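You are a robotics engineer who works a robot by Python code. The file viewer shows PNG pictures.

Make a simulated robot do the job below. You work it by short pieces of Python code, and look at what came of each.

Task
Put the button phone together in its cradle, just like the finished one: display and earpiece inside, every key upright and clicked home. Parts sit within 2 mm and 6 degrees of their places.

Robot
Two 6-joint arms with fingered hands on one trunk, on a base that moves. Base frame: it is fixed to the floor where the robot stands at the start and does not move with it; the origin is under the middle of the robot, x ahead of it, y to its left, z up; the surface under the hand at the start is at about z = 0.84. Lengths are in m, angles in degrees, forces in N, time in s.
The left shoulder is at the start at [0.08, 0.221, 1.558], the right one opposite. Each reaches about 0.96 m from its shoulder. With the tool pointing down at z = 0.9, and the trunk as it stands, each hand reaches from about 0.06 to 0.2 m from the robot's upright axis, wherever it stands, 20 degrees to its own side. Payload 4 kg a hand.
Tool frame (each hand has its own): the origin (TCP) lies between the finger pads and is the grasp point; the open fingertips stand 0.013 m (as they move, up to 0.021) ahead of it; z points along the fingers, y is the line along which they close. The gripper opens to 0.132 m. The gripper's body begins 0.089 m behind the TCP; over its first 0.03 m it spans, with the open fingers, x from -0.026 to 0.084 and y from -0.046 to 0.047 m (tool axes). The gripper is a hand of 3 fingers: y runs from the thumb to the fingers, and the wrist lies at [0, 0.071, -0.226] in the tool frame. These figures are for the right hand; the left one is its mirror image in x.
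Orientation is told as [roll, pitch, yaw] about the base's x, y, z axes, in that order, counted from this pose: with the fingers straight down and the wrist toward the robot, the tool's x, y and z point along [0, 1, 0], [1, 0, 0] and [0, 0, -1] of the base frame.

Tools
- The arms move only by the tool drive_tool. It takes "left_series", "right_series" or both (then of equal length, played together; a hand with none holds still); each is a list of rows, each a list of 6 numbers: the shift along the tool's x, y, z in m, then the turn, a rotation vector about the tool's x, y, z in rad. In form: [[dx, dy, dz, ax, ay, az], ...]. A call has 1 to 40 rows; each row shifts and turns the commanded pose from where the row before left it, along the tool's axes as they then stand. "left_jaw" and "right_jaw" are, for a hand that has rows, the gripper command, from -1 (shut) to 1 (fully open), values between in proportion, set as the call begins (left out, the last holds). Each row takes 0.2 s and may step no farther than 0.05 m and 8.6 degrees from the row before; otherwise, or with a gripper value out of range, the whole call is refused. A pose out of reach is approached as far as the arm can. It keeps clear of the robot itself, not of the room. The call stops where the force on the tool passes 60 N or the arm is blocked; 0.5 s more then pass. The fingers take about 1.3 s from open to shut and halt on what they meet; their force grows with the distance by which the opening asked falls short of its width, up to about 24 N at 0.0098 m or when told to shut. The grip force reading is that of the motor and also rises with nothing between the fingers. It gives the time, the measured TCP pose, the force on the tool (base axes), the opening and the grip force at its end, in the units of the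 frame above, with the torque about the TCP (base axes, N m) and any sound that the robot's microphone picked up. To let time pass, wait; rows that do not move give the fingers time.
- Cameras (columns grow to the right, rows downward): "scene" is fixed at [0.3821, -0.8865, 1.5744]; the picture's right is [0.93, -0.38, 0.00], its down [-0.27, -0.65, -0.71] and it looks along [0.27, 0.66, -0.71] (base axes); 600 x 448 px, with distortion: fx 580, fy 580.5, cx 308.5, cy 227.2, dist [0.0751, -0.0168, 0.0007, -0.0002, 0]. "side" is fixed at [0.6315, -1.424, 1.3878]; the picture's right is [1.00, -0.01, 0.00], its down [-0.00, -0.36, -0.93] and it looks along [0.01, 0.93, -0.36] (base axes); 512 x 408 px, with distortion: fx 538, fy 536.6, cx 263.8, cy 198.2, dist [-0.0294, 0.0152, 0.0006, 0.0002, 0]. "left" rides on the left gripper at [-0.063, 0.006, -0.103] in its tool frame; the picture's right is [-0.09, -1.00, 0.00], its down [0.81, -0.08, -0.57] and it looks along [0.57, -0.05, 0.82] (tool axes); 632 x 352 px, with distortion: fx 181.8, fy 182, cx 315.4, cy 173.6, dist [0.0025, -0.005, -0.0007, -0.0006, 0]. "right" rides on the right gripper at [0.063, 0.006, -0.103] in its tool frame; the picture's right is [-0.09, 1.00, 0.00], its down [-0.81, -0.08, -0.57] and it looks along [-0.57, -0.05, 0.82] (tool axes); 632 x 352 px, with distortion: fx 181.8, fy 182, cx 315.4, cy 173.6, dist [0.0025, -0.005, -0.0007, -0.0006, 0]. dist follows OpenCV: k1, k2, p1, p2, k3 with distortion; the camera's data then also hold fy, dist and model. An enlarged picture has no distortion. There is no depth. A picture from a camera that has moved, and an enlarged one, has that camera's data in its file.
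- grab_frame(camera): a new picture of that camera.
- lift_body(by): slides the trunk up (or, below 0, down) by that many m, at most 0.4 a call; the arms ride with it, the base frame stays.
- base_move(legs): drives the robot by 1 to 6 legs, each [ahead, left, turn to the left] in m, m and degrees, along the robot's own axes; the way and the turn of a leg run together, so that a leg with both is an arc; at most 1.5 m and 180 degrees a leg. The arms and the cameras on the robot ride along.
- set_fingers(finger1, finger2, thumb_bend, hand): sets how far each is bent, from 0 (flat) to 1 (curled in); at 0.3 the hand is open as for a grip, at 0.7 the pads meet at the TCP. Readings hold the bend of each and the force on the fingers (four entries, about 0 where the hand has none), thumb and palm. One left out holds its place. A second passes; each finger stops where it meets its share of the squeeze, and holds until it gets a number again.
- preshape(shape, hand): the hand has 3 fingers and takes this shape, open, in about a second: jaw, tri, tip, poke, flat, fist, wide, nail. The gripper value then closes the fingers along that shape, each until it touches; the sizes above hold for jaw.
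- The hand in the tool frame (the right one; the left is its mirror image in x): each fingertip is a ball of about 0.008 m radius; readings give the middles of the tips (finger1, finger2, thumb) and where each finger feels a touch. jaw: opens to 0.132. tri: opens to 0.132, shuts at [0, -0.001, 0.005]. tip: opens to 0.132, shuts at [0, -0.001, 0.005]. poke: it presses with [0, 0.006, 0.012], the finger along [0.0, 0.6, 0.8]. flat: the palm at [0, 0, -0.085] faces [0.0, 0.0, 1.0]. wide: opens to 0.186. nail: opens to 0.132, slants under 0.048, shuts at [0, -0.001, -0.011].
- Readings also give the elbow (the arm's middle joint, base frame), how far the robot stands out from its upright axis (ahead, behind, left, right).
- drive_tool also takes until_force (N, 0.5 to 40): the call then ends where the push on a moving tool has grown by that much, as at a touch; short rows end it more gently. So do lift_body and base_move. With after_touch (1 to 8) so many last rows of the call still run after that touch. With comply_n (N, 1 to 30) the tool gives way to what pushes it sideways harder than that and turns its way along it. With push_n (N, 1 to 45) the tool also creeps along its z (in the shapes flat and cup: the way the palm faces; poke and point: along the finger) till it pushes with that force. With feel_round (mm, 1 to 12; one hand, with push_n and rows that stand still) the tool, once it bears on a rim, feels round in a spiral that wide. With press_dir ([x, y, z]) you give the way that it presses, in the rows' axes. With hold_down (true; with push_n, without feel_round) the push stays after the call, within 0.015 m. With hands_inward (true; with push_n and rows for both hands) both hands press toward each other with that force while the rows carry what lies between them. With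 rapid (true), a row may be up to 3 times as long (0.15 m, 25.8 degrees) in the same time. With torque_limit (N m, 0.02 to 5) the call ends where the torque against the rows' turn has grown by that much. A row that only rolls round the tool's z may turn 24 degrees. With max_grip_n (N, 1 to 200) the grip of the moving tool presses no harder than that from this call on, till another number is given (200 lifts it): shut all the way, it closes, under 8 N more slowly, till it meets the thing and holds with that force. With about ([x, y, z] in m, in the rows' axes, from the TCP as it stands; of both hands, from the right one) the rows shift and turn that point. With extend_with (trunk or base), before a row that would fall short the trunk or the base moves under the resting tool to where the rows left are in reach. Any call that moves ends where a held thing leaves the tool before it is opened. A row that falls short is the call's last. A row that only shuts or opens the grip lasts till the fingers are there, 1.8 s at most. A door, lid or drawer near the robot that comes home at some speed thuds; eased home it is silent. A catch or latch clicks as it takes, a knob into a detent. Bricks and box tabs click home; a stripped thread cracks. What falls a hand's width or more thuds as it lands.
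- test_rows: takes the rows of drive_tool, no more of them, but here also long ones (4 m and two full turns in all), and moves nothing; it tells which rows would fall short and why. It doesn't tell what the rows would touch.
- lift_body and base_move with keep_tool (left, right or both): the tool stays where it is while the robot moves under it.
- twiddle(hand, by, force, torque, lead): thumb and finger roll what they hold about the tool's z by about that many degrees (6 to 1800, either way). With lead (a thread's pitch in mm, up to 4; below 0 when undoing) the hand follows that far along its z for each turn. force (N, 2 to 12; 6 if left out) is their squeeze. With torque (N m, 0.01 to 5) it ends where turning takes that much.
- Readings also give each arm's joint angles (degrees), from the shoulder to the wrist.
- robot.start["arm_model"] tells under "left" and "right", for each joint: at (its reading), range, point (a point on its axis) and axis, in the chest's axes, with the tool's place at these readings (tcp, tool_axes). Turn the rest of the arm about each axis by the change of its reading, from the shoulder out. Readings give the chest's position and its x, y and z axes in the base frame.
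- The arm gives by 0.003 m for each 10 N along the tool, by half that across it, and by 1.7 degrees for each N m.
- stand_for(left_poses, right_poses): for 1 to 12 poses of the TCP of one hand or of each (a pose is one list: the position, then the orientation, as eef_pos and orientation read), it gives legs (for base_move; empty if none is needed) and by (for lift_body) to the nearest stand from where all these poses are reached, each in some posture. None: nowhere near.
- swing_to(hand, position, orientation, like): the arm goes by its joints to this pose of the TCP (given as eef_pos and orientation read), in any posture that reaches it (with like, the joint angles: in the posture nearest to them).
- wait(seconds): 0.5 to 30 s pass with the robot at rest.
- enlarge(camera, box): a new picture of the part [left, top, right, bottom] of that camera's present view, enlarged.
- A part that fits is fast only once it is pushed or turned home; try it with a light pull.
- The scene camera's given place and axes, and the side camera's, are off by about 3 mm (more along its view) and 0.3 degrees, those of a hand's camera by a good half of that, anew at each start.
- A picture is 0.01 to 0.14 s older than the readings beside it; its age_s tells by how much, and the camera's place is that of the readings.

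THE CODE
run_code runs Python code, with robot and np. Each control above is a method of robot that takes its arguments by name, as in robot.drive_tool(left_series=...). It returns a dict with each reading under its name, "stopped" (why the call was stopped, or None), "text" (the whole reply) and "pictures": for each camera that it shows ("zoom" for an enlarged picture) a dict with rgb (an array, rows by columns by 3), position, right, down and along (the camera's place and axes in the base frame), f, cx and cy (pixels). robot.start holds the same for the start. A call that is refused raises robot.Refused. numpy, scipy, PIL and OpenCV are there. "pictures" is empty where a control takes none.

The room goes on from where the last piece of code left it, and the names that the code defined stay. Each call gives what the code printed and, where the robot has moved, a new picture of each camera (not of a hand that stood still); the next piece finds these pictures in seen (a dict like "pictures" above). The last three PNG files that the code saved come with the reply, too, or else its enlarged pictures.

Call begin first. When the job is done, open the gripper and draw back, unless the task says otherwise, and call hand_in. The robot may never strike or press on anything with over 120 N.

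Request:
begin()

```text
The code runs in /workdir/runs/start0.
time: 0.0
left_eef_pos: [0.6005, 0.0247, 0.9854]
left_orientation: [0.0, 0.0, 0.0]
left_force: [0.2, -0.3, -0.2]
left_torque: [0.0, -0.02, 0.01]
left_opening: 0.1317
left_finger_force: 0.1
left_shape: jaw
left_bend: [0.3, 0.3, 0.3]
left_finger forces: [0.1, 0.1, 0.0, 0.0, 0.0, 0.0]
left_fingertips: [[-0.0118, 0.074, 0.0051], [0.0112, 0.074, 0.0053], [0.0, -0.0749, 0.0041]]
left_joint angles: [-18.4, 45.2, 0.0, 32.9, 13.0, -116.0, 20.1]
left_elbow: [0.3569, 0.1282, 1.3222]
right_eef_pos: [0.6005, -0.2219, 0.9429]
right_orientation: [0.0, 0.1, 0.0]
right_force: [-0.5, -0.9, -0.7]
right_torque: [-0.02, -0.02, 0.02]
right_opening: 0.1319
right_finger_force: 0.1
right_shape: jaw
right_bend: [0.3, 0.3, 0.3]
right_finger forces: [0.1, 0.0, 0.0, 0.1, 0.0, 0.1]
right_fingertips: [[0.0122, 0.0736, 0.0051], [-0.0122, 0.0735, 0.006], [0.0004, -0.0751, 0.0037]]
right_joint angles: [0.0, 38.7, 0.0, 37.4, 0.0, -116.0, 0.0]
right_elbow: [0.342, -0.2211, 1.289]
trunk travel left (down, up): [-0.811, 0.029]
robot x, y, heading: [0.0006, 0.0015, -0.1]
stands out: [0.735, 0.29, 0.311, 0.293]
chest position: [0.0045, -0.0003, 1.5588]
chest axes: [[1.0, 0.0, -0.0036], [0.0, 1.0, 0.0006], [0.0036, -0.0006, 1.0]]
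at 0 s; pictures: scene, right, left, side
```

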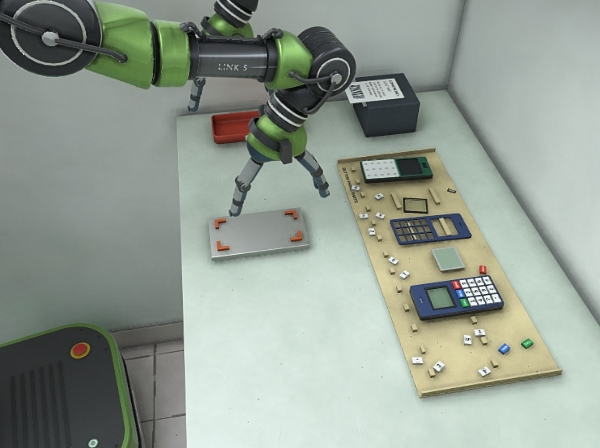

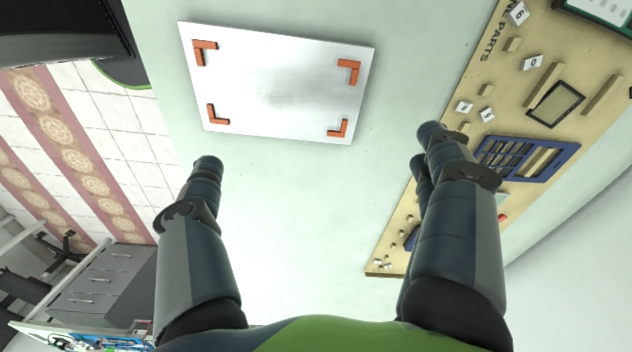

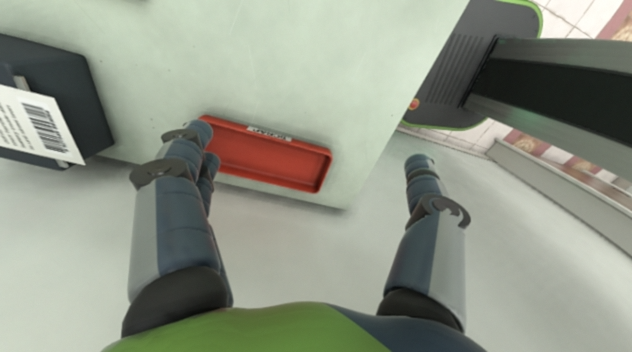

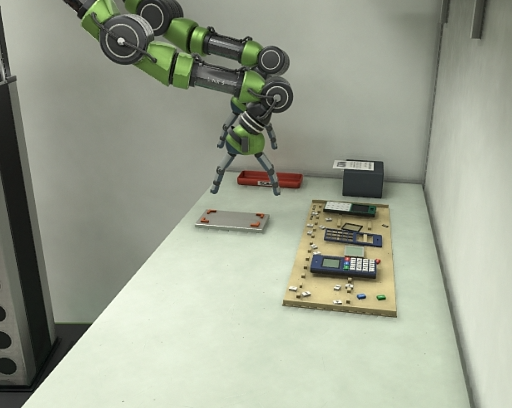

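```python
import numpy as np, cv2
from PIL import Image
print(robot.start.keys())
print(robot.start['arm_model'])
def save(p,name):
    Image.fromarray(p['rgb']).save(name)
r=robot.enlarge(camera='scene',box=[330,140,490,260]); z1=r['pictures']['zoom']; print(z1['rgb'].shape,{k:v for k,v in z1.items() if k!='rgb'})
r=robot.enlarge(camera='scene',box=[360,220,520,340]); z2=r['pictures']['zoom']
r=robot.enlarge(camera='scene',box=[390,290,570,410]); z3=r['pictures']['zoom']
```

```text
dict_keys(['stopped', 'text', 'time', 'left_eef_pos', 'left_orientation', 'left_force', 'left_torque', 'left_opening', 'left_finger_force', 'left_shape', 'left_bend', 'left_finger forces', 'left_fingertips', 'left_joint angles', 'left_elbow', 'right_eef_pos', 'right_orientation', 'right_force', 'right_torque', 'right_opening', 'right_finger_force', 'right_shape', 'right_bend', 'right_finger forces', 'right_fingertips', 'right_joint angles', 'right_elbow', 'trunk travel left (down, up)', 'robot x, y, heading', 'stands out', 'chest position', 'chest axes', 'pictures', 'arm_model'])
{'left': {'at': [-18.42, 45.17, 0.0, 32.91, 13.01, -115.96, 20.11], 'range': [[-107.0, 107.0], [-66.0, 124.0], [0.0, 0.0], [2.0, 147.0], [-164.0, 164.0], [-115.0, 115.0], [-172.0, 172.0]], 'point': [[0.074, 0.2218, 0.1039], [0.0744, 0.2217, 0.0003], [0.1503, 0.1965, -0.0787], [0.3529, 0.1291, -0.2361], [0.4473, 0.0977, -0.2955], [0.6634, 0.0258, -0.3427], [0.6186, 0.0258, -0.3965]], 'axis': [[-0.0036, 0.0006, 1.0], [-0.3159, -0.9488, -0.0006], [0.0, 0.0, 0.0], [-0.3159, -0.9488, -0.0006], [-0.9291, 0.3092, 0.203], [-0.2645, -0.939, 0.2198], [0.6391, 0.0, 0.7691]], 'slides': [False, False, False, False, False, False, False], 'tcp': [0.5937, 0.0258, -0.5687], 'tool_axes': [[0.0001, 1.0, 0.0], [1.0, -0.0001, 0.0048],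 [0.0048, 0.0, -1.0]]}, 'right': {'at': [0.0, 38.74, 0.0, 37.35, -0.01, -115.95, 0.0], 'range': [[-107.0, 107.0], [-66.0, 124.0], [0.0, 0.0], [2.0, 147.0], [-164.0, 164.0], [-115.0, 115.0], [-172.0, 172.0]], 'point': [[0.074, -0.2199, 0.1041], [0.0744, -0.2199, 0.0005], [0.1451, -0.22, -0.0869], [0.3396, -0.2201, -0.2672], [0.4369, -0.2201, -0.33], [0.6629, -0.2202, -0.3851], [0.6182, -0.2202, -0.439]], 'axis': [[0.0036, -0.0006, -1.0], [-0.0001, -1.0, 0.0006], [0.0, 0.0, 0.0], [-0.0001, -1.0, 0.0006], [0.9716, -0.0002, -0.2368], [0.0, -1.0, 0.0007], [-0.6381, -0.0005, -0.7699]], 'slides': [False, False, False, False, False, False, False], 'tcp': [0.5936, -0.2203, -0.6111], 'tool_axes': [[0.0, 1.0, -0.0007], [1.0, 0.0, 0.0061], [0.0061, -0.0007, -1.0]]}}
(447, 600, 3) {'position': array([ 0.3821, -0.8865,  1.5744]), 'right': array([ 0.9268, -0.3756,  0.    ]), 'down': array([-0.2652, -0.6543, -0.7082]), 'along': array([ 0.266 ,  0.6563, -0.706 ]), 'f': 2163.6, 'cx': -76.3, 'cy': 324.5, 'age_s': 0.043}
at 0 s; pictures: 002_zoom.png, 003_zoom.png, 004_zoom.png
```

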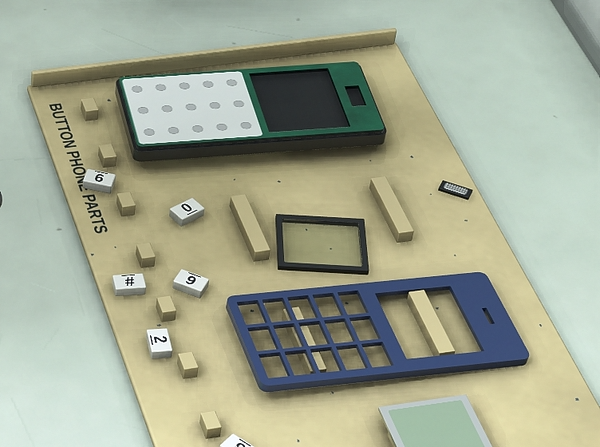

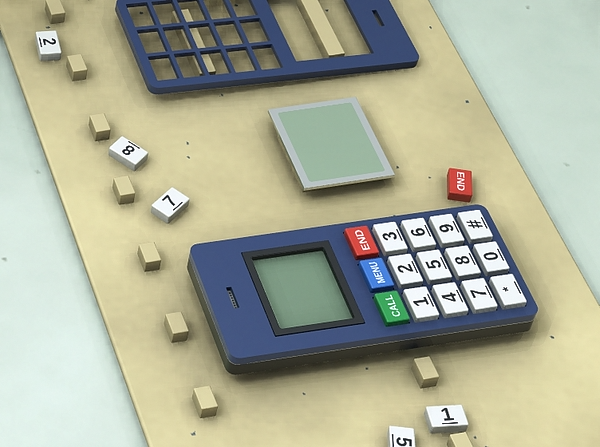

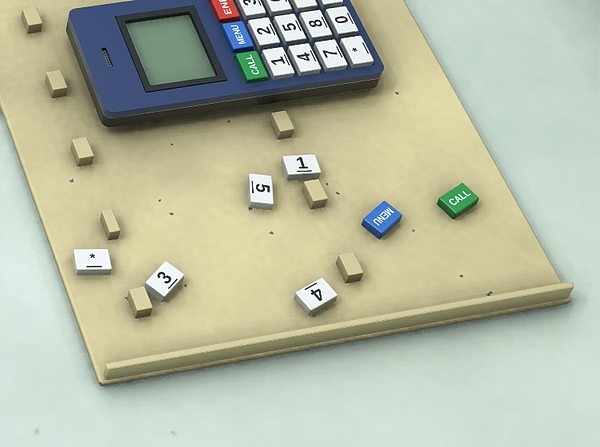

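```python
r=robot.enlarge(camera='scene',box=[350,135,450,210]); z4=r['pictures']['zoom']
r=robot.enlarge(camera='scene',box=[380,180,480,255]); z5=r['pictures']['zoom']
r=robot.enlarge(camera='scene',box=[405,255,505,330]); z6=r['pictures']['zoom']
```

```text
at 0 s; pictures: 005_zoom.png, 006_zoom.png, 007_zoom.png
```

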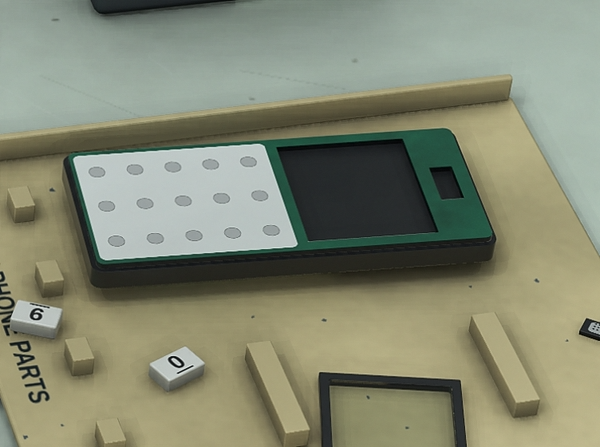

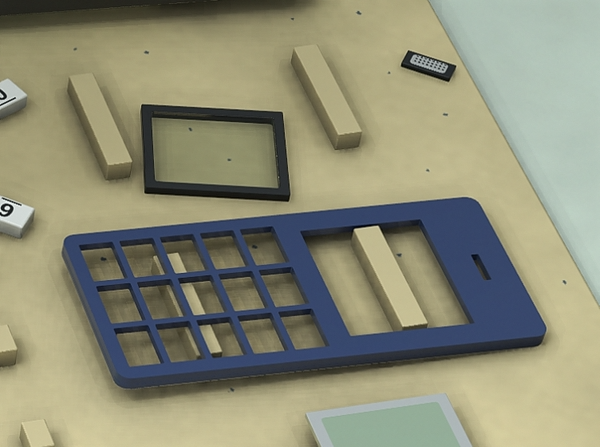

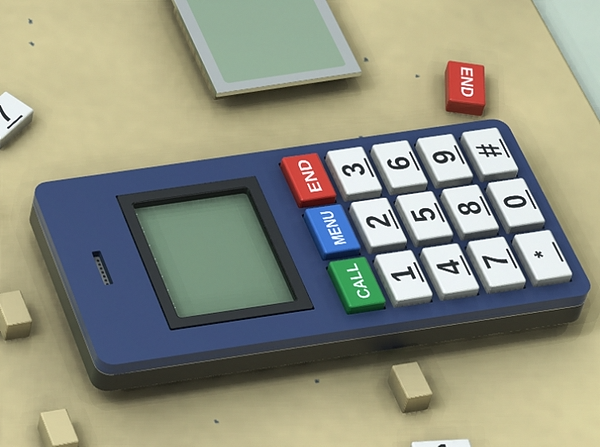

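```python
r=robot.enlarge(camera='side',box=[300,190,400,270]); z7=r['pictures']['zoom']
r=robot.enlarge(camera='side',box=[280,235,400,325]); z8=r['pictures']['zoom']
r=robot.enlarge(camera='scene',box=[200,190,320,280]); z9=r['pictures']['zoom']
```

```text
at 0 s; pictures: 008_zoom.png, 009_zoom.png, 010_zoom.png
```

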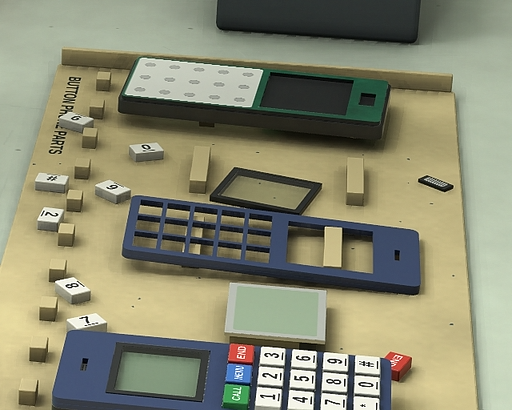

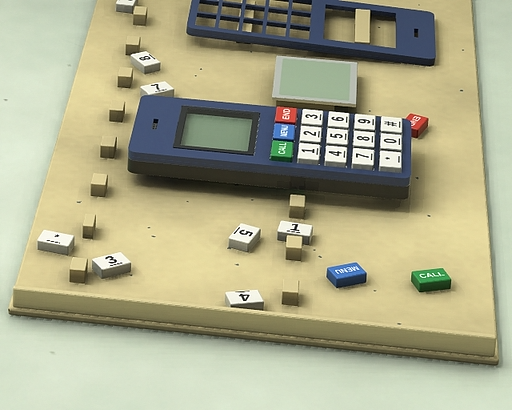

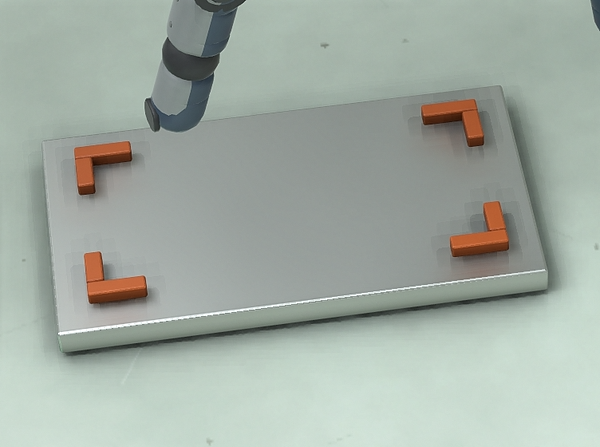

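```python
import time
r=robot.enlarge(camera='scene',box=[335,60,435,140]); 
r=robot.enlarge(camera='side',box=[225,150,315,210]); 
for k,p in robot.start['pictures'].items():
    print(k,{a:b for a,b in p.items() if a!='rgb'})
import os; print(os.listdir('.'))
```

```text
scene {'position': array([ 0.3821, -0.8865,  1.5744]), 'right': array([ 0.9268, -0.3756,  0.    ]), 'down': array([-0.2652, -0.6543, -0.7082]), 'along': array([ 0.266 ,  0.6563, -0.706 ]), 'f': 580.0, 'cx': 308.5, 'cy': 227.2, 'fy': 580.5, 'dist': array([ 0.0751, -0.0168,  0.0007, -0.0002,  0.    ]), 'model': 'radial', 'age_s': 0.043}
right {'position': array([ 0.6063, -0.1581,  1.0438]), 'right': array([ 0.9957, -0.0926, -0.0019]), 'down': array([-0.0747, -0.8153,  0.5741]), 'along': array([-0.0547, -0.5714, -0.8188]), 'f': 181.8, 'cx': 315.4, 'cy': 173.6, 'fy': 182.0, 'dist': array([ 0.0025, -0.005 , -0.0007, -0.0006,  0.    ]), 'model': 'radial', 'age_s': 0.041}
left {'position': array([ 0.6062, -0.0383,  1.0876]), 'right': array([-0.9957, -0.0928,  0.0024]), 'down': array([-0.0745,  0.8137,  0.5765]), 'along': array([-0.0555,  0.5738, -0.8171]), 'f': 181.8, 'cx': 315.4, 'cy': 173.6, 'fy': 182.0, 'dist': array([ 0.0025, -0.005 , -0.0007, -0.0006,  0.    ]), 'model': 'radial', 'age_s': 0.024}
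side {'position': array([ 0.6315, -1.424 ,  1.3878]), 'right': array([ 0.9999, -0.0107,  0.    ]), 'down': array([-0.0039, -0.3638, -0.9315]), 'along': array([ 0.01  ,  0.9314, -0.3638]), 'f': 538.0, 'cx': 263.8, 'cy': 198.2, 'fy': 536.6, 'dist': array([-0.0294,  0.0152,  0.0006,  0.0002,  0.    ]), 'model': 'radial', 'age_s': 0.029}
['now.json', '.link', '.new', '.mark', '.shown', 'printed.txt', 'pics']
at 0 s; pictures: 011_zoom.png, 012_zoom.png
```

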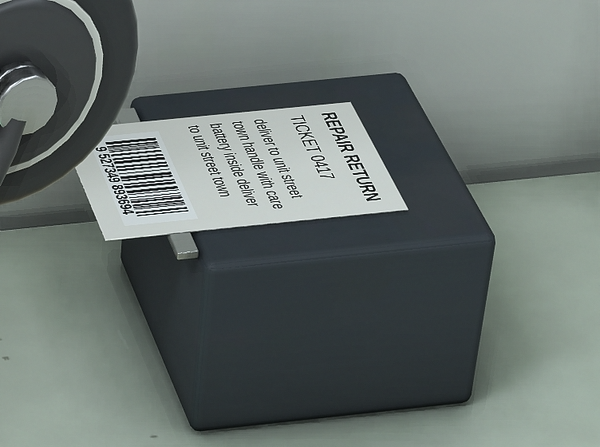

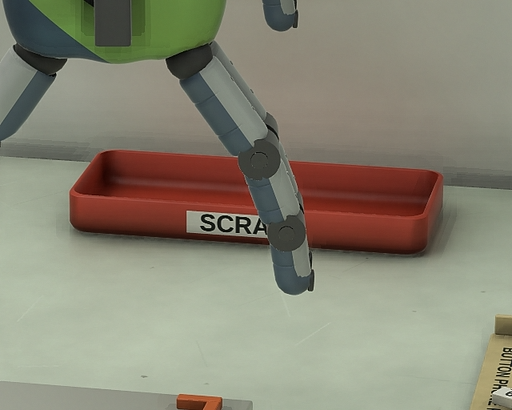

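```python
lib = r'''
import numpy as np, cv2
from PIL import Image, ImageDraw
from scipy.spatial.transform import Rotation as Rot
def camR(p):
    M=np.array([p['right'],p['down'],p['along']],float)
    u,s,vt=np.linalg.svd(M); return u@vt
def camK(p):
    return np.array([[p['f'],0,p['cx']],[0,p.get('fy',p['f']),p['cy']],[0,0,1.]])
def camD(p):
    d=p.get('dist',None)
    return np.zeros(5) if d is None else np.array(d,float)
def proj(p,X):
    X=np.asarray(X,float); sh=X.shape[:-1]
    Xc=(X.reshape(-1,3)-np.array(p['position']))@camR(p).T
    x=Xc[:,0]/Xc[:,2]; y=Xc[:,1]/Xc[:,2]
    k1,k2,p1,p2,k3=camD(p); r2=x*x+y*y
    rad=1+k1*r2+k2*r2*r2+k3*r2**3
    xd=x*rad+2*p1*x*y+p2*(r2+2*x*x); yd=y*rad+p1*(r2+2*y*y)+2*p2*x*y
    K=camK(p)
    return np.stack([K[0,0]*xd+K[0,2],K[1,1]*yd+K[1,2]],-1).reshape(sh+(2,))
def ray(p,uv):
    uv=np.asarray(uv,float).reshape(-1,1,2)
    n=cv2.undistortPoints(uv,camK(p),camD(p)).reshape(-1,2)
    d=np.c_[n,np.ones(len(n))]@camR(p)
    return d/np.linalg.norm(d,axis=1)[:,None]
def back(p,uv,z):
    d=ray(p,uv); o=np.array(p['position'])
    X=o+d*((z-o[2])/d[:,2])[:,None]
    return X[0] if np.ndim(uv)==1 else X
def tri(obs):
    A=np.zeros((3,3));b=np.zeros(3)
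    for p,uv in obs:
        d=ray(p,uv)[0];o=np.array(p['position']);M=np.eye(3)-np.outer(d,d);A+=M;b+=M@o
    X=np.linalg.solve(A,b)
    return X,[np.round(proj(p,X)-np.array(uv),1) for p,uv in obs]
def ortho(p,cx,cy,z,w,h,res,ang=0):
    # picture seen from above: right=+x, up=+y (turned by ang deg)
    W=int(round(w/res));H=int(round(h/res))
    u,v=np.meshgrid(np.arange(W),np.arange(H))
    a=(u-(W-1)/2)*res;b=-(v-(H-1)/2)*res
    c,s=np.cos(np.radians(ang)),np.sin(np.radians(ang))
    X=np.stack([cx+c*a-s*b,cy+s*a+c*b,np.full(a.shape,z)],-1)
    uv=proj(p,X).astype(np.float32)
    return cv2.remap(p['rgb'],uv[...,0],uv[...,1],cv2.INTER_CUBIC)
def grid(im,cx,cy,res,step=0.01,col=(255,0,0)):
    im=np.ascontiguousarray(im.copy());H,W=im.shape[:2];ov=im.copy()
    x0=cx-(W-1)/2*res;y1=cy+(H-1)/2*res
    for x in np.arange(np.ceil(x0/step)*step,x0+W*res,step):
        u=int(round((x-x0)/res));cv2.line(ov,(u,0),(u,H),col,1);cv2.putText(im,'%d'%round(x*1000),(u+1,10),0,0.33,(0,0,255),1);cv2.putText(ov,'%d'%round(x*1000),(u+1,10),0,0.33,(0,0,255),1)
    for y in np.arange(np.floor(y1/step)*step,y1-H*res,-step):
        v=int(round((y1-y)/res));cv2.line(ov,(0,v),(W,v),col,1);cv2.putText(im,'%d'%round(y*1000),(0,v-2),0,0.33,(0,0,255),1);cv2.putText(ov,'%d'%round(y*1000),(0,v-2),0,0.33,(0,0,255),1)
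    return cv2.addWeighted(im,0.7,ov,0.3,0)
def sv(im,name):
    if isinstance(im,dict): im=im['rgb']
    Image.fromarray(np.asarray(im).astype(np.uint8)).save(name)
R0=np.array([[0,1,0],[1,0,0],[0,0,-1.]])
def ori2R(o):
    return Rot.from_euler('xyz',o,degrees=True).as_matrix()@R0
def R2ori(R):
    return Rot.from_matrix(R@R0.T).as_euler('xyz',degrees=True)
'''
open('lib.py','w').write(lib); exec(lib)
# triangulate
print(tri([(z6,(103,268)),(z8,(156,122))]))  # earpiece slot finished phone
print(tri([(z5,(429,65)),(z7,(435,183))]))  # earpiece
print(tri([(z4,(97,172)),(z7,(147,64))]))  # dome
print(tri([(z4,(271,230)),(z7,(242,101))]))  # dome
print(tri([(z3,(458,198)),(z8,(431,276))]))  # CALL
print(tri([(z3,(381,215)),(z8,(346,271))]))  # MENU
print(tri([(z5,(481,266)),(z7,(397,255))]))  # cover slot
print(tri([(z2,(305,187)),(z7,(225,335))]))  # display corner
print(tri([(z2,(395,176)),(z7,(325,340))]))  # display corner
print(tri([(z5,(141,105)),(z7,(234,167))]))  # lens corner
```

```text
(array([ 0.75153641, -0.43716279,  0.86287315]), [array([-0.7,  0.7]), array([ 0.4, -0.3])])
(array([ 0.94396816, -0.21976519,  0.84399047]), [array([-2.5,  2.8]), array([ 1.9, -1.6])])
(array([ 0.81880365, -0.10380167,  0.86025287]), [array([-3.3,  3.7]), array([ 2.4, -2. ])])
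(array([ 0.86098944, -0.14710882,  0.8566714 ]), [array([-1.6,  1.7]), array([ 1.1, -1. ])])
(array([ 0.86204135, -0.55299896,  0.84757916]), [array([-1.,  1.]), array([ 1.1, -0.9])])
(array([ 0.8256338 , -0.54760272,  0.84719718]), [array([-1.4,  1.4]), array([ 1.6, -1.1])])
(array([ 0.9070107 , -0.306964  ,  0.84769725]), [array([-2.4,  2.5]), array([ 1.7, -1.4])])
(array([ 0.81717223, -0.38792518,  0.84990225]), [array([-2.2,  2.3]), array([ 2.6, -2. ])])
(array([ 0.8569002 , -0.39837203,  0.85217947]), [array([-0.8,  0.9]), array([ 1. , -0.8])])
(array([ 0.84916069, -0.20315502,  0.84530648]), [array([-2. ,  2.2]), array([ 1.5, -1.2])])
at 0 s; pictures: none, as the robot has not moved
```

```python
lib2 = r'''
from scipy.optimize import least_squares
AM=robot.start['arm_model']
def fk(hand,q):
    m=AM[hand]; R=np.eye(3); t=np.zeros(3)
    pts=[]
    for i in range(7):
        ax=np.array(m['axis'][i],float); n=np.linalg.norm(ax)
        pt=np.array(m['point'][i],float)
        pts.append(R@pt+t)
        if n<0.5: continue
        Ri=Rot.from_rotvec(ax/n*np.radians(q[i]-m['at'][i])).as_matrix()
        t=t+R@(pt-Ri@pt); R=R@Ri
    return R@np.array(m['tcp'])+t, R@np.array(m['tool_axes']).T, pts
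def ik(hand,p,R,q0):
    m=AM[hand]; idx=[0,1,3,4,5,6]
    lo=np.array([m['range'][i][0] for i in idx]);hi=np.array([m['range'][i][1] for i in idx])
    def f(x):
        q=np.zeros(7);q[idx]=x
        pp,RR,_=fk(hand,q)
        return np.r_[(pp-p)*1000,Rot.from_matrix(RR@R.T).as_rotvec()*200]
    x0=np.clip(np.array(q0,float)[idx],lo+0.01,hi-0.01)
    s=least_squares(f,x0,bounds=(lo,hi),max_nfev=40)
    q=np.zeros(7);q[idx]=s.x
    return q,np.linalg.norm(s.fun)
'''
open('lib2.py','w').write(lib2); exec(lib2)
S=robot.start
print(fk('right',S['right_joint angles'])[:2])
sc=S['pictures']['scene']
for uv in [(177,118),(186,447),(445,92),(600,335),(338,160),(436,149),(420,397),(562,373),(208,218),(302,207),(211,258),(311,245),(365,137),(415,131),(216,143)]:
    print(uv,np.round(back(sc,uv,0.84),3))
o=ortho(sc,0.75,-0.25,0.845,0.6,0.8,0.001)
sv(grid(o,0.75,-0.25,0.001,0.05),'o.png')
```

```text
(array([ 0.59327586, -0.22025884, -0.61118024]), array([[ 4.13156087e-05,  1.00000401e+00,  5.40187617e-03],
       [ 1.00000010e+00, -4.27203824e-05, -5.30666207e-04],
       [-5.30440895e-04,  5.40189827e-03, -1.00000412e+00]]))
(177, 118) [0.519 0.219 0.84 ]
(186, 447) [ 0.362 -0.515  0.84 ]
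(445, 92) [1.119 0.088 0.84 ]
(600, 335) [ 0.976 -0.577  0.84 ]
(338, 160) [ 0.787 -0.048  0.84 ]
(436, 149) [ 0.988 -0.091  0.84 ]
(420, 397) [ 0.677 -0.568  0.84 ]
(562, 373) [ 0.881 -0.608  0.84 ]
(208, 218) [ 0.498 -0.113  0.84 ]
(302, 207) [ 0.668 -0.15   0.84 ]
(211, 258) [ 0.477 -0.21   0.84 ]
(311, 245) [ 0.646 -0.246  0.84 ]
(365, 137) [0.871 0.002 0.84 ]
(415, 131) [ 0.98  -0.019  0.84 ]
(216, 143) [0.573 0.1   0.84 ]
at 0 s; pictures: o.png
```

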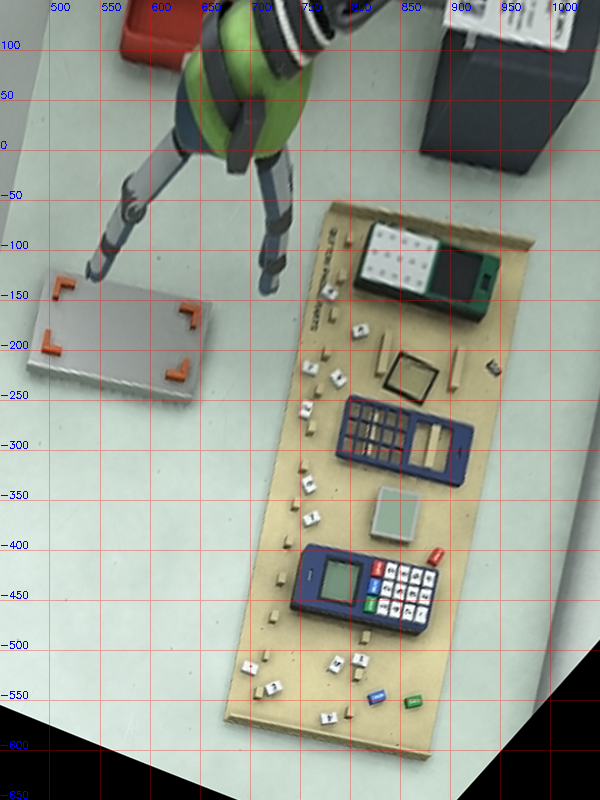

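```python
def yawrange(hand,P,chest,head=0,step=10):
    Rc=Rot.from_euler('z',head,degrees=True).as_matrix()
    p=Rc.T@(np.array(P)-np.array(chest))
    best=None
    q0=[0,38,0,37,0,-100,0]
    for y0 in [0,-30,30,-60,60,-90,90]:
        q,e=ik(hand,p,Rc.T@ori2R([0,0,y0]),q0)
        if e<0.5: break
    if e>=0.5: return None
    out=[]
    for sg in (-1,1):
        qq=q.copy();y=y0
        while abs(y)<270:
            q2,e=ik(hand,p,Rc.T@ori2R([0,0,y+sg*step]),qq)
            if e>0.5: break
            qq=q2;y+=sg*step
        out.append(y)
    return out,np.round(q)
pts={'cradle':(0.57,-0.185,0.865),'shell':(0.875,-0.125,0.86),'ear':(0.945,-0.22,0.845),'k6':(0.78,-0.14,0.845),'call':(0.862,-0.553,0.845),'star':(0.70,-0.52,0.845)}
t0=time.time()
for cx in (0.0,0.1):
  for cz in (1.4,1.3,1.2,1.1):
    print(cx,cz)
    for k,P in pts.items():
        print('   ',k,yawrange('right',P,(cx,0,cz),step=15))
print(time.time()-t0)
```

```text
0.0 1.4
    cradle ([-165, -75], array([   4.,   18.,    0.,   84.,   41., -102.,   95.]))
    shell None
    ear None
    k6 None
    call None
    star None
0.0 1.3
    cradle ([-165, -90], array([   4.,   22.,    0.,   95.,   44., -113.,  106.]))
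    shell None
    ear None
    k6 None
    call None
    star ([90, 135], array([  20.,   53.,    0.,   36.,  -38.,  -77., -106.]))
0.0 1.2
    cradle None
    shell None
    ear None
    k6 ([-165, -90], array([ -1.,  68.,   0.,  23.,  40., -91.,  92.]))
    call None
    star ([60, 135], array([ 20.,  66.,   0.,  27., -40., -99., -85.]))
0.0 1.1
    cradle None
    shell None
    ear None
    k6 ([-165, -90], array([  -1.,   71.,    0.,   35.,   41., -102.,  101.]))
    call None
    star ([45, 135], array([  20.,   69.,    0.,   37.,  -42., -109.,  -94.]))
0.1 1.4
    cradle ([-165, -75], array([   5.,    3.,    0.,  104.,   42., -106.,   97.]))
    shell None
    ear None
    k6 ([-60, -60], array([ -2.,  57.,   0.,  12.,  35., -91.,  55.]))
    call None
    star ([45, 135], array([ 23.,  40.,   0.,  44., -40., -90., -81.]))
0.1 1.3
    cradle None
    shell None
    ear None
    k6 ([0, 15], array([  -7.,   70.,    0.,    3.,    5., -113.,    7.]))
    call None
    star ([45, 135], array([  23.,   39.,    0.,   63.,  -41., -104.,  -93.]))
0.1 1.2
    cradle None
    shell ([-150, -90], array([ -2.,  65.,   0.,  32.,  40., -94.,  96.]))
    ear None
    k6 ([-150, -90], array([  -1.,   43.,    0.,   74.,   43., -109.,  108.]))
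    call None
    star ([60, 135], array([  23.,   43.,    0.,   72.,  -44., -114., -103.]))
0.1 1.1
    cradle None
    shell ([-150, -75], array([  -2.,   70.,    0.,   39.,   41., -103.,  104.]))
    ear None
    k6 None
    call None
    star ([75, 135], array([  24.,   46.,    0.,   87.,  -39., -109., -134.]))
27.360423803329468
at 0 s; pictures: none, as the robot has not moved
```

```python
lib3 = r'''
def rotm(ax,deg):
    ax=np.array(ax,float);ax/=np.linalg.norm(ax);a=np.radians(deg)
    K=np.array([[0,-ax[2],ax[1]],[ax[2],0,-ax[0]],[-ax[1],ax[0],0]])
    return np.eye(3)+np.sin(a)*K+(1-np.cos(a))*K@K
def wrap(a): return (a+180)%360-180
_Z={}
def zero_model(hand):
    if hand in _Z: return _Z[hand]
    m=AM[hand]; R=np.eye(3); t=np.zeros(3); axs=[];pts=[]
    for i in range(7):
        ax=np.array(m['axis'][i],float); pt=np.array(m['point'][i],float)
        pts.append(R@pt+t); axs.append(R@ax/max(np.linalg.norm(ax),1e-9))
        if np.linalg.norm(ax)<.5: continue
        Ri=rotm(ax,-m['at'][i]); t=t+R@(pt-Ri@pt); R=R@Ri
    _Z[hand]=dict(ax=axs,pt=pts,tcp=R@np.array(m['tcp'])+t,R=R@np.array(m['tool_axes']).T)
    return _Z[hand]
def aik(hand,p,R,margin=0):
    Z=zero_model(hand);ax=Z['ax'];pt=Z['pt']
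    w_t=Z['R'].T@(pt[5]-Z['tcp']); W=p+R@w_t
    sh=pt[1]; d=W-sh
    az=np.degrees(np.arctan2(d[1],d[0])); q1=az*np.sign(ax[0][2])
    r=np.hypot(d[0],d[1]);h=d[2]
    u=(pt[3]-sh)[[0,2]];f=(pt[5]-pt[3])[[0,2]]
    a,b=np.linalg.norm(u),np.linalg.norm(f);D=np.hypot(r,h)
    c=(D*D-a*a-b*b)/(2*a*b)
    if abs(c)>1: return []
    e=np.degrees(np.arccos(c))
    au=np.degrees(np.arctan2(u[1],u[0]));af=np.degrees(np.arctan2(f[1],f[0]))
    q4=e-(af-au)
    q2=np.degrees(np.arctan2(h,r))-np.degrees(np.arctan2(b*np.sin(np.radians(e)),a+b*np.cos(np.radians(e))))-au
    q2=wrap(q2)
    Ra=rotm(ax[0],q1)@rotm(ax[1],q2)@rotm(ax[3],q4)
    M=Ra.T@R@Z['R'].T
    a5,a6,a7=ax[4],ax[5],ax[6]
    v=M@a7; cs=np.clip(v@a5,-1,1)
    off=np.degrees(np.arctan2(np.cross(a5,a7)@a6,a5@a7))
    out=[]
    for sg in (-1,1):
        q6=wrap(sg*np.degrees(np.arccos(cs))-off)
        w=rotm(a6,q6)@a7
        wp=w-a5*(w@a5);vp=v-a5*(v@a5)
        q5=np.degrees(np.arctan2(np.cross(wp,vp)@a5,wp@vp))
        N=(rotm(a5,q5)@rotm(a6,q6)).T@M
        x=a6;y=N@a6
        q7=np.degrees(np.arctan2(np.cross(x,y)@a7,x@y))
        q=np.array([q1,q2,0,q4,q5,q6,q7])
        mg=min(min(q[i]-AM[hand]['range'][i][0],AM[hand]['range'][i][1]-q[i]) for i in (0,1,3,4,5,6))
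        if mg>=margin: out.append((q,mg))
    return out
def wik(hand,P,ori,chest,head=0,margin=0):
    Rc=rotm([0,0,1],head)
    return aik(hand,Rc.T@(np.array(P)-np.array(chest)),Rc.T@ori2R(ori),margin)
def yawmap(hand,P,chest,head=0,margin=3):
    s=''
    for y in range(-180,180,6):
        o=wik(hand,P,[0,0,y],chest,head,margin)
        s+='.' if not o else ('B' if len(o)==2 else ('n' if o[0][0][5]<0 else 'p'))
    return s
'''
open('lib3.py','w').write(lib3); exec(lib3)
p,R,_=fk('right',[10,30,0,60,40,-80,90]); print(aik('right',p,R))
p,R,_=fk('left',[10,30,0,60,40,-80,90]); print(aik('left',p,R))
print(' '*14+''.join('%-10d'%y for y in range(-180,180,60)))
for cx in (0.1,0.18):
  for cz in (1.4,1.3,1.2,1.1):
    print(cx,cz)
    for k,P in pts.items():
        print('   %-10s'%k,yawmap('right',P,(cx,-0.05,cz),-12))
for uv in [(110,330),(80,322),(135,440)]:
    print([np.round(back(sc,uv,z),3) for z in (0.2,0.3,0.4)])
```

```text
[(array([ 10.00190451,  29.99401707,   0.        ,  60.01111937,
        39.99966192, -80.00462323,  90.00168628]), np.float64(34.99537677149401)), (array([  10.00190451,   29.99401707,    0.        ,   60.01111937,
       -139.99511703,   80.01471531,  -90.00308321]), np.float64(24.004882965365113))]
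[(array([  9.96612497,  29.97436966,   0.        ,  60.01932447,
        39.99613195, -79.97318534,  90.02222085]), np.float64(35.02681465652282)), (array([   9.96612497,   29.97436966,    0.        ,   60.01932447,
       -140.00403458,   79.96248689,  -89.98085882]), np.float64(23.995965424532926))]
              -180      -120      -60       0         60        120       
0.1 1.4
   cradle     n...nnnBBBBBBBBBBBB...........................BBBBBBBBBBBBnn
   shell      ............................................................
   ear        ............................................................
   k6         n...nnBBBBBBB.......................................BBBBBBBn
   call       ............................................................
   star       BBBBBBBBBBBBBB.........................BBBBBBBBBBBBBBnn...nn
0.1 1.3
   cradle     n...nnnBBBBBBBBB.................................BBBBBBBBBnn
   shell      ............................................................
   ear        ............................................................
   k6         n...nnnBBBBBBBBBBBB...........................BBBBBBBBBBBBnn
   call       ............................................................
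   star       nBBBBBBBBBBBBBBB......................BBBBBBBBBBBBBBnnn...nn
0.1 1.2
   cradle     .....nnBBBBB.........................................nBBBBnn
   shell      n...nnBBB...............................................BBnn
   ear        ............................................................
   k6         n...nnnBBBBBBBBBBBBBB.......................BBBBBBBBBBBBBBnn
   call       ............................................................
   star       nBBBBBBBBBBB..............................BBBBBBBBBBnnn....n
0.1 1.1
   cradle     ............................................................
   shell      n...nnnBBBB...........................................BBBBnn
   ear        ............................................................
   k6         .....nnBBBBBBBBBB...............................BBBBBBBBBBnn
   call       n....................................................nnn...n
   star       nBBBBBBBB....................................BBBBBBBnn.....n
0.18 1.4
   cradle     nn..nnnBBBBBBBBBBBB............................BBBBBBBBBBBBn
   shell      n...nnBBBBBB.........................................BBBBBBn
   ear        ............................................................
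   k6         n...nnnBBBBBBBBBBBBBBBBBB...............BBBBBBBBBBBBBBBBBBBn
   call       ......................................................nn..n.
   star       BBBBBBBBBBBBBBBB....................BBBBBBBBBBBBBBBBnnn...nn
0.18 1.3
   cradle     n....nnBBBBBBBB....................................BBBBBBBBn
   shell      n...nnnBBBBBBBBBBB..............................BBBBBBBBBBnn
   ear        ...nnBB.................................................BBnn
   k6         n...nnnBBBBBBBBBBBBB..........................BBBBBBBBBBBBnn
   call       nBBBBBBB......................................BBBBBBBnn...nn
   star       nBBBBBBBBBBB............................BBBBBBBBBBBBnn....nn
0.18 1.2
   cradle     ......nBBB..............................................BBBn
   shell      n...nnnBBBBBBBBBBBBBB........................BBBBBBBBBBBBBnn
   ear        ...nnBBBBBB........................................BBBBBBnnn
   k6         n....nnBBBBBBBBBB................................BBBBBBBBBnn
   call       nBBBBBBBBBB...............................BBBBBBBBBBnnn...nn
   star       nBBBBBBBB...................................BBBBBBBBnn....nn
0.18 1.1
   cradle     ............................................................
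   shell      n....nnBBBBBBBBBBB.............................BBBBBBBBBBBnn
   ear        ...nnnBBBBBBB....................................BBBBBBBBnn.
   k6         .....nnBBBBBB.......................................BBBBBBnn
   call       nBBBBBBBBBBBB............................BBBBBBBBBBBnnn....n
   star       BBBBB...........................................BBBBnn.....n
[array([0.226, 0.221, 0.2  ]), array([0.238, 0.141, 0.3  ]), array([0.249, 0.06 , 0.4  ])]
[array([0.152, 0.282, 0.2  ]), array([0.169, 0.197, 0.3  ]), array([0.186, 0.112, 0.4  ])]
[array([ 0.236, -0.127,  0.2  ]), array([ 0.246, -0.183,  0.3  ]), array([ 0.257, -0.238,  0.4  ])]
at 0 s; pictures: none, as the robot has not moved
```

```python
lib4 = r'''
from scipy.spatial.transform import Slerp
ST={'r':robot.start}
def upd(r):
    if 'right_eef_pos' in r: ST['r']=r
    return r
def pose(h='right'):
    r=ST['r']; return np.array(r[h+'_eef_pos'],float),ori2R(r[h+'_orientation'])
def chest():
    r=ST['r']; return np.array(r['chest position']),r['robot x, y, heading'][2]
def show(r=None,h='right'):
    r=r or ST['r']
    print('t',r['time'],'stop',r['stopped'],'pos',r[h+'_eef_pos'],'ori',r[h+'_orientation'],'F',r[h+'_force'],'open',r[h+'_opening'],'grip',r[h+'_finger_force'],'ff',r[h+'_finger forces'])
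    for l in r['text'].split('\n'):
        k=l.split(':')[0]
        if k not in r and l.strip() and not l.startswith('at '): print('   >>',l)
        elif k in ('sound','sounds') or 'touch' in k or 'heard' in k: print('   >>',l)
def rows_between(p0,R0_,p1,R1,step=0.03,astep=6,n=None):
    rv=Rot.from_matrix(R0_.T@R1).as_rotvec()
    if n is None: n=max(1,int(np.ceil(np.linalg.norm(p1-p0)/step-1e-9)),int(np.ceil(np.degrees(np.linalg.norm(rv))/astep-1e-9)))
    rows=[];R=R0_.copy();dR=Rot.from_rotvec(rv/n).as_matrix()
    for i in range(n):
        rows.append([float(v) for v in np.r_[R.T@(p1-p0)/n,rv/n]]);R=R@dR
    return rows
def check_rows(h,rows,verbose=True):
    p,R=pose(h);c,hd=chest();Rc=rotm([0,0,1],hd);q=np.array(ST['r'][h+'_joint angles']);mm=99;ez=9
    for i,w in enumerate(rows):
        p=p+R@np.array(w[:3]);R=R@Rot.from_rotvec(w[3:]).as_matrix()
        s=aik(h,Rc.T@(p-c),Rc.T@R,-3)
        if not s: 
            if verbose: print('row',i,'no ik',np.round(p,3))
            return False
        qq,mg=min(s,key=lambda a:np.abs(a[0]-q).max())
        if np.abs(qq-q).max()>45:
            if verbose: print('row',i,'jump',np.round(q),np.round(qq))
            return False
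        q=qq;mm=min(mm,mg)
        pts_=fk(h,q)[2]; e=Rc@pts_[3]+c; w_=Rc@pts_[5]+c
        for t in np.linspace(0,1,6):
            X=e+(w_-e)*t
            if X[0]>0.472+0.214*X[1]-0.08: ez=min(ez,X[2])
    if ez<0.95:
        if verbose: print('arm low',ez)
        return False
    return True
def go(P=None,ori=None,h='right',step=0.03,astep=6,jaw=None,check=True,quiet=False,n=None,R=None,**kw):
    p0,R0_=pose(h)
    p1=p0 if P is None else np.array(P,float)
    R1=R if R is not None else (R0_ if ori is None else ori2R(ori))
    rows=rows_between(p0,R0_,p1,R1,step,astep,n)
    if check and not check_rows(h,rows): raise RuntimeError('path not ok')
    for i in range(0,len(rows),40):
        a={h+'_series':rows[i:i+40]}
        if jaw is not None: a[h+'_jaw']=jaw
        r=upd(robot.drive_tool(**a,**kw))
        if r['stopped']: break
    if not quiet or r['stopped']: show(r,h)
    return r
def rel(d,h='right',**kw):
    return go(pose(h)[0]+np.array(d,float),h=h,**kw)
'''
open('lib4.py','w').write(lib4); exec(lib4)
for uv in [(120,347),(183,336),(120,327),(183,320)]: print(back(sc,uv,0.0))
c,hd=chest()
for P in [(0.35,0.1,1.15),(0.4,0.1,1.15),(0.4,0.1,1.05),(0.35,0.15,1.05)]:
    print(P,yawmap('left',P,c),[np.round(q) for q,m in wik('left',P,[0,0,-90],c)])
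for P in [(0.55,-0.25,1.05),(0.5,-0.25,1.1)]:
    print(P,yawmap('right',P,c),[np.round(q) for q,m in wik('right',P,[0,0,-102],c)])
print(robot.start['text'])
```

```text
[0.22286823 0.3048282  0.        ]
[0.41472861 0.26961046 0.        ]
[0.23484794 0.38193455 0.        ]
[0.42913154 0.33131779 0.        ]
(0.35, 0.1, 1.15) BBBBBBB.......................................BBBBBBB....... []
(0.4, 0.1, 1.15) nBBBBBBB......................................BBBBBBBnn....n []
(0.4, 0.1, 1.05) nBBBBBBBBBB................................BBBBBBBBBBnnn...n []
(0.35, 0.15, 1.05) nnBBBBBBBBBB................................BBBBBBBBBBnnn..n []
(0.55, -0.25, 1.05) .nnnBBBBBBBBBBBB............................BBBBBBBBBBBBnn.. [array([  12.,   14.,    0.,   94.,   41., -104.,  102.]), array([  12.,   14.,    0.,   94., -139.,  104.,  -78.])]
(0.5, -0.25, 1.1) ..nnBBBBBBBBB.................................BBBBBBBBBBnn.. [array([  14.,    9.,    0.,  109.,   44., -112.,  108.]), array([  14.,    9.,    0.,  109., -136.,  112.,  -72.])]
time: 0.0
left_eef_pos: [0.6005, 0.0247, 0.9854]
left_orientation: [0.0, 0.0, 0.0]
left_force: [0.2, -0.3, -0.2]
left_torque: [0.0, -0.02, 0.01]
left_opening: 0.1317
left_finger_force: 0.1
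left_shape: jaw
left_bend: [0.3, 0.3, 0.3]
left_finger forces: [0.1, 0.1, 0.0, 0.0, 0.0, 0.0]
left_fingertips: [[-0.0118, 0.074, 0.0051], [0.0112, 0.074, 0.0053], [0.0, -0.0749, 0.0041]]
left_joint angles: [-18.4, 45.2, 0.0, 32.9, 13.0, -116.0, 20.1]
left_elbow: [0.3569, 0.1282, 1.3222]
right_eef_pos: [0.6005, -0.2219, 0.9429]
right_orientation: [0.0, 0.1, 0.0]
right_force: [-0.5, -0.9, -0.7]
right_torque: [-0.02, -0.02, 0.02]
right_opening: 0.1319
right_finger_force: 0.1
right_shape: jaw
right_bend: [0.3, 0.3, 0.3]
right_finger forces: [0.1, 0.0, 0.0, 0.1, 0.0, 0.1]
right_fingertips: [[0.0122, 0.0736, 0.0051], [-0.0122, 0.0735, 0.006], [0.0004, -0.0751, 0.0037]]
right_joint angles: [0.0, 38.7, 0.0, 37.4, 0.0, -116.0, 0.0]
right_elbow: [0.342, -0.2211, 1.289]
trunk travel left (down, up): [-0.811, 0.029]
robot x, y, heading: [0.0006, 0.0015, -0.1]
stands out: [0.735, 0.29, 0.311, 0.293]
chest position: [0.0045, -0.0003, 1.5588]
chest axes: [[1.0, 0.0, -0.0036], [0.0, 1.0, 0.0006], [0.0036, -0.0006, 1.0]]
at 0 s; pictures: none, as the robot has not moved
```

```python
r=go([0.62,-0.23,1.08],[0,-35,0],'right')
r=go([0.62,0.03,1.12],[0,-35,0],'left')
print(r['right_joint angles'],r['left_joint angles'],r['chest position'])
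```

```text
row 0 no ik [ 0.604 -0.223  0.966]
Traceback (most recent call last):
  File "code10", line 2, in <module>
    r=go([0.62,-0.23,1.08],[0,-35,0],'right')
RuntimeError: path not ok
at 0 s; pictures: none, as the robot has not moved
```

```python
c,hd=chest()
for h,P in (('right',(0.6,-0.222,0.943)),('left',(0.6,0.025,0.985))):
  for dx,dz,pt in [(0,0,0),(0,0,-10),(0,0,10),(0,0.02,-10),(0,0.05,-20),(0.0,0.1,-30),(0.02,0.137,-35),(0.05,0.137,-35)]:
    print(h,dx,dz,pt,[(np.round(q),round(m)) for q,m in wik(h,np.array(P)+[dx,0,dz],[0,pt,0],c,hd,-30)][:1])
```

```text
right 0 0 0 [(array([   0.,   41.,    0.,   33.,   -0., -114.,   -0.]), 1)]
right 0 0 -10 [(array([   0.,   29.,    0.,   55.,   -0., -114.,   -0.]), 1)]
right 0 0 10 []
right 0 0.02 -10 [(array([   0.,   28.,    0.,   60.,   -0., -118.,   -0.]), -3)]
right 0 0.05 -20 [(array([   0.,   20.,    0.,   77.,   -0., -118.,   -0.]), -3)]
right 0.0 0.1 -30 [(array([   0.,   15.,    0.,   93.,   -0., -118.,   -0.]), -3)]
right 0.02 0.137 -35 [(array([   0.,   16.,    0.,   97.,    0., -118.,   -0.]), -3)]
right 0.05 0.137 -35 [(array([   0.,   20.,    0.,   90.,    0., -115.,   -0.]), 0)]
left 0 0 0 [(array([ -18.,   47.,    0.,   28.,   13., -114.,   19.]), 1)]
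left 0 0 -10 [(array([ -19.,   35.,    0.,   53.,   11., -116.,   22.]), -1)]
left 0 0 10 []
left 0 0.02 -10 [(array([ -19.,   34.,    0.,   57.,   11., -119.,   23.]), -4)]
left 0 0.05 -20 [(array([ -21.,   27.,    0.,   74.,    8., -120.,   24.]), -5)]
left 0.0 0.1 -30 [(array([ -23.,   22.,    0.,   89.,    5., -121.,   25.]), -6)]
left 0.02 0.137 -35 [(array([ -23.,   23.,    0.,   93.,    2., -121.,   24.]), -6)]
left 0.05 0.137 -35 [(array([ -21.,   28.,    0.,   86.,    2., -118.,   22.]), -3)]
at 0 s; pictures: none, as the robot has not moved
```

```python
for h,P in (('right',(0.6,-0.222,0.943)),('left',(0.6,0.025,0.985))):
  for t in np.linspace(0,1,6):
    print(h,t,[(np.round(q),round(m)) for q,m in wik(h,np.array(P)+np.array([0.12,0,0.14])*t,[0,-45*t,0],c,hd,-30)][:1])
r=go([0.72,-0.222,1.083],[0,-45,0],'right')
r=go([0.72,0.01,1.125],[0,-45,0],'left')
print(r['right_joint angles'],r['left_joint angles'],r['chest position'])
```

```text
right 0.0 [(array([   0.,   41.,    0.,   33.,   -0., -114.,   -0.]), 1)]
right 0.2 [(array([   0.,   34.,    0.,   51.,   -0., -116.,   -0.]), -1)]
right 0.4 [(array([   0.,   30.,    0.,   62.,   -0., -115.,   -0.]), 0)]
right 0.6000000000000001 [(array([   0.,   28.,    0.,   70.,   -0., -112.,   -0.]), 3)]
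right 0.8 [(array([   0.,   26.,    0.,   77.,    0., -107.,   -0.]), 8)]
right 1.0 [(array([   0.,   25.,    0.,   81.,    0., -101.,   -0.]), 14)]
left 0.0 [(array([ -18.,   47.,    0.,   28.,   13., -114.,   19.]), 1)]
left 0.2 [(array([ -19.,   40.,    0.,   48.,   11., -117.,   21.]), -2)]
left 0.4 [(array([ -19.,   37.,    0.,   59.,    8., -116.,   21.]), -1)]
left 0.6000000000000001 [(array([ -19.,   34.,    0.,   67.,    5., -114.,   21.]), 1)]
left 0.8 [(array([ -20.,   33.,    0.,   73.,    1., -109.,   20.]), 6)]
left 1.0 [(array([ -20.,   32.,    0.,   77.,   -2., -104.,   20.]), 11)]
t 0.8 stop None pos [0.6026, -0.2213, 0.9436] ori [-0.2, -0.4, 0.0] F [-0.3, -0.6, 0.8] open 0.1319 grip 0.1 ff [0.0, 0.1, 0.0, 0.0, 0.0, 0.0]
t 1.7 stop None pos [0.603, 0.0245, 0.9863] ori [0.0, -0.1, 0.0] F [0.1, 0.0, -0.3] open 0.1317 grip 0.1 ff [0.0, 0.1, 0.1, 0.0, 0.1, 0.0]
[-0.1, 38.7, 0.0, 37.8, -0.1, -115.9, 0.2] [-18.4, 45.4, 0.0, 32.9, 12.9, -115.8, 20.0] [0.0045, -0.0003, 1.5588]
at 2 s; pictures: scene, side
```

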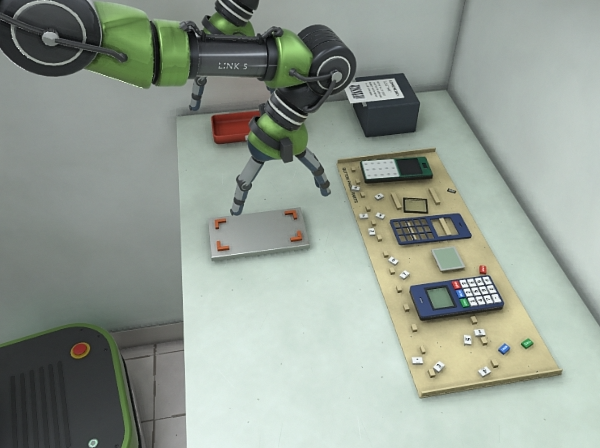

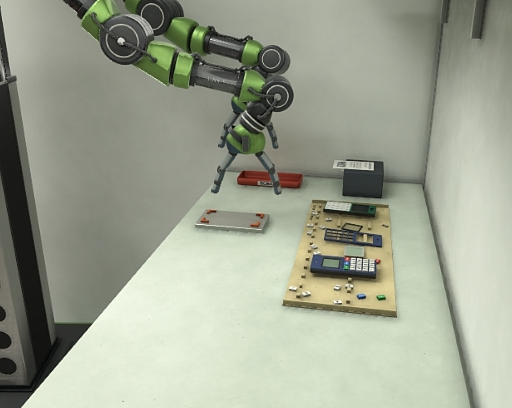

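```python
print(r['text']); print([k for k in r.keys()])
```

```text
time: 1.7
left_eef_pos: [0.603, 0.0245, 0.9863]
left_orientation: [0.0, -0.1, 0.0]
left_force: [0.1, 0.0, -0.3]
left_torque: [0.01, -0.02, -0.03]
left_opening: 0.1317
left_finger_force: 0.1
left_shape: jaw
left_bend: [0.3, 0.3, 0.3]
left_finger forces: [0.0, 0.1, 0.1, 0.0, 0.1, 0.0]
left_fingertips: [[-0.0118, 0.074, 0.0051], [0.0112, 0.074, 0.0053], [0.0, -0.0749, 0.0041]]
left_joint angles: [-18.4, 45.4, 0.0, 32.9, 12.9, -115.8, 20.0]
left_elbow: [0.3589, 0.129, 1.3239]
left hand out of reach, approached as far as the arm can: row 1 (row 1: joint 5 at its end (1 is at the shoulder); short by 0.021 m and 5.0 degrees)
right_eef_pos: [0.6028, -0.2213, 0.9437]
right_orientation: [-0.2, -0.4, 0.0]
right_force: [0.1, -0.3, 0.8]
right_torque: [0.03, -0.02, -0.01]
right_opening: 0.1319
right_finger_force: 0.0
right_shape: jaw
right_bend: [0.3, 0.3, 0.3]
right_finger forces: [0.0, 0.0, 0.1, 0.1, 0.0, 0.0]
right_fingertips: [[0.0122, 0.0736, 0.0051], [-0.0122, 0.0735, 0.006], [0.0004, -0.0751, 0.0037]]
right_joint angles: [-0.1, 38.7, 0.0, 37.8, -0.1, -115.9, 0.2]
right_elbow: [0.3437, -0.2191, 1.2908]
left joints allow a turn about the tool's z of: [190.0, -150.0]
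trunk travel left (down, up): [-0.811, 0.029]
robot x, y, heading: [0.0006, 0.0015, -0.1]
stands out: [0.737, 0.29, 0.311, 0.294]
chest position: [0.0045, -0.0003, 1.5588]
chest axes: [[1.0, 0.0, -0.0036], [0.0, 1.0, 0.0006], [0.0036, -0.0006, 1.0]]
['stopped', 'text', 'time', 'left_eef_pos', 'left_orientation', 'left_force', 'left_torque', 'left_opening', 'left_finger_force', 'left_shape', 'left_bend', 'left_finger forces', 'left_fingertips', 'left_joint angles', 'left_elbow', 'left hand out of reach, approached as far as the arm can', 'right_eef_pos', 'right_orientation', 'right_force', 'right_torque', 'right_opening', 'right_finger_force', 'right_shape', 'right_bend', 'right_finger forces', 'right_fingertips', 'right_joint angles', 'right_elbow', "left joints allow a turn about the tool's z of", 'trunk travel left (down, up)', 'robot x, y, heading', 'stands out', 'chest position', 'chest axes', 'pictures']
at 2 s; pictures: none, as the robot has not moved
```

```python
def show(r=None,h='right'):
    r=r or ST['r']
    print('t',r['time'],'stop',r['stopped'],'pos',r[h+'_eef_pos'],'ori',r[h+'_orientation'],'F',r[h+'_force'],'open',r[h+'_opening'],'grip',r[h+'_finger_force'],'ff',r[h+'_finger forces'])
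    skip=('time','trunk travel','robot x','stands out','chest','at ')
    std=('eef_pos','orientation','force','torque','opening','finger_force','shape','bend','finger forces','fingertips','joint angles','elbow')
    for l in r['text'].split('\n'):
        k=l.split(':')[0]
        if not l.strip() or l.startswith(skip) or 'joints allow' in k: continue
        if k in [a+'_'+b for a in ('left','right') for b in std]: continue
        print('   >>',l)
def jpath(h,q1,n=11):
    q0=np.array(ST['r'][h+'_joint angles']);c,hd=chest();Rc=rotm([0,0,1],hd)
    out=[]
    for t in np.linspace(0,1,n):
        p,R,pp=fk(h,q0+(q1-q0)*t);p=Rc@p+c;R=Rc@R
        zs=[(p+R@np.array(v))[2] for v in ([0,0.08,0.013],[0,-0.08,0.013])]
        out.append(np.r_[p,min(zs),(Rc@pp[3]+c)[2]])
    return np.round(np.array(out),3)
c,hd=chest()
qr=wik('right',[0.72,-0.222,1.083],[0,-45,0],c,hd)[0][0]; print(jpath('right',qr,6))
ql=wik('left',[0.72,0.01,1.125],[0,-45,0],c,hd)[0][0]; print(jpath('left',ql,6))
r=upd(robot.swing_to(hand='right',position=[0.72,-0.222,1.083],orientation=[0,-45,0],like=[float(v) for v in qr])); show(r)
r=upd(robot.swing_to(hand='left',position=[0.72,0.01,1.125],orientation=[0,-45,0],like=[float(v) for v in ql])); show(r,'left')
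print(r['right_joint angles'],r['left_joint angles'],r['chest position'])
```

```text
[[ 0.6   -0.221  0.949  0.935  1.291]
 [ 0.633 -0.222  0.963  0.936  1.279]
 [ 0.662 -0.222  0.983  0.945  1.267]
 [ 0.686 -0.222  1.01   0.962  1.256]
 [ 0.706 -0.222  1.044  0.986  1.245]
 [ 0.72  -0.222  1.083  1.017  1.235]]
[[0.601 0.024 0.992 0.978 1.324]
 [0.633 0.019 1.006 0.98  1.311]
 [0.662 0.015 1.026 0.989 1.298]
 [0.686 0.012 1.053 1.005 1.287]
 [0.706 0.01  1.086 1.029 1.275]
 [0.72  0.01  1.125 1.059 1.264]]
t 4.3 stop None pos [0.7201, -0.2227, 1.0823] ori [-0.2, -44.8, 0.2] F [0.6, -1.1, 1.1] open 0.1319 grip 0.0 ff [0.1, 0.0, 0.0, 0.0, 0.1, 0.0]
t 6.9 stop None pos [0.7189, 0.01, 1.1244] ori [-0.1, -45.0, -0.1] F [0.3, -0.2, -0.2] open 0.1317 grip 0.1 ff [0.1, 0.1, 0.0, 0.0, 0.1, 0.0]
[0.0, 24.2, 0.0, 82.7, -0.1, -101.9, -0.1] [-21.7, 32.0, 0.0, 77.1, -1.9, -104.2, 21.0] [0.0052, -0.0008, 1.5574]
at 7 s; pictures: scene, right, left, side
```

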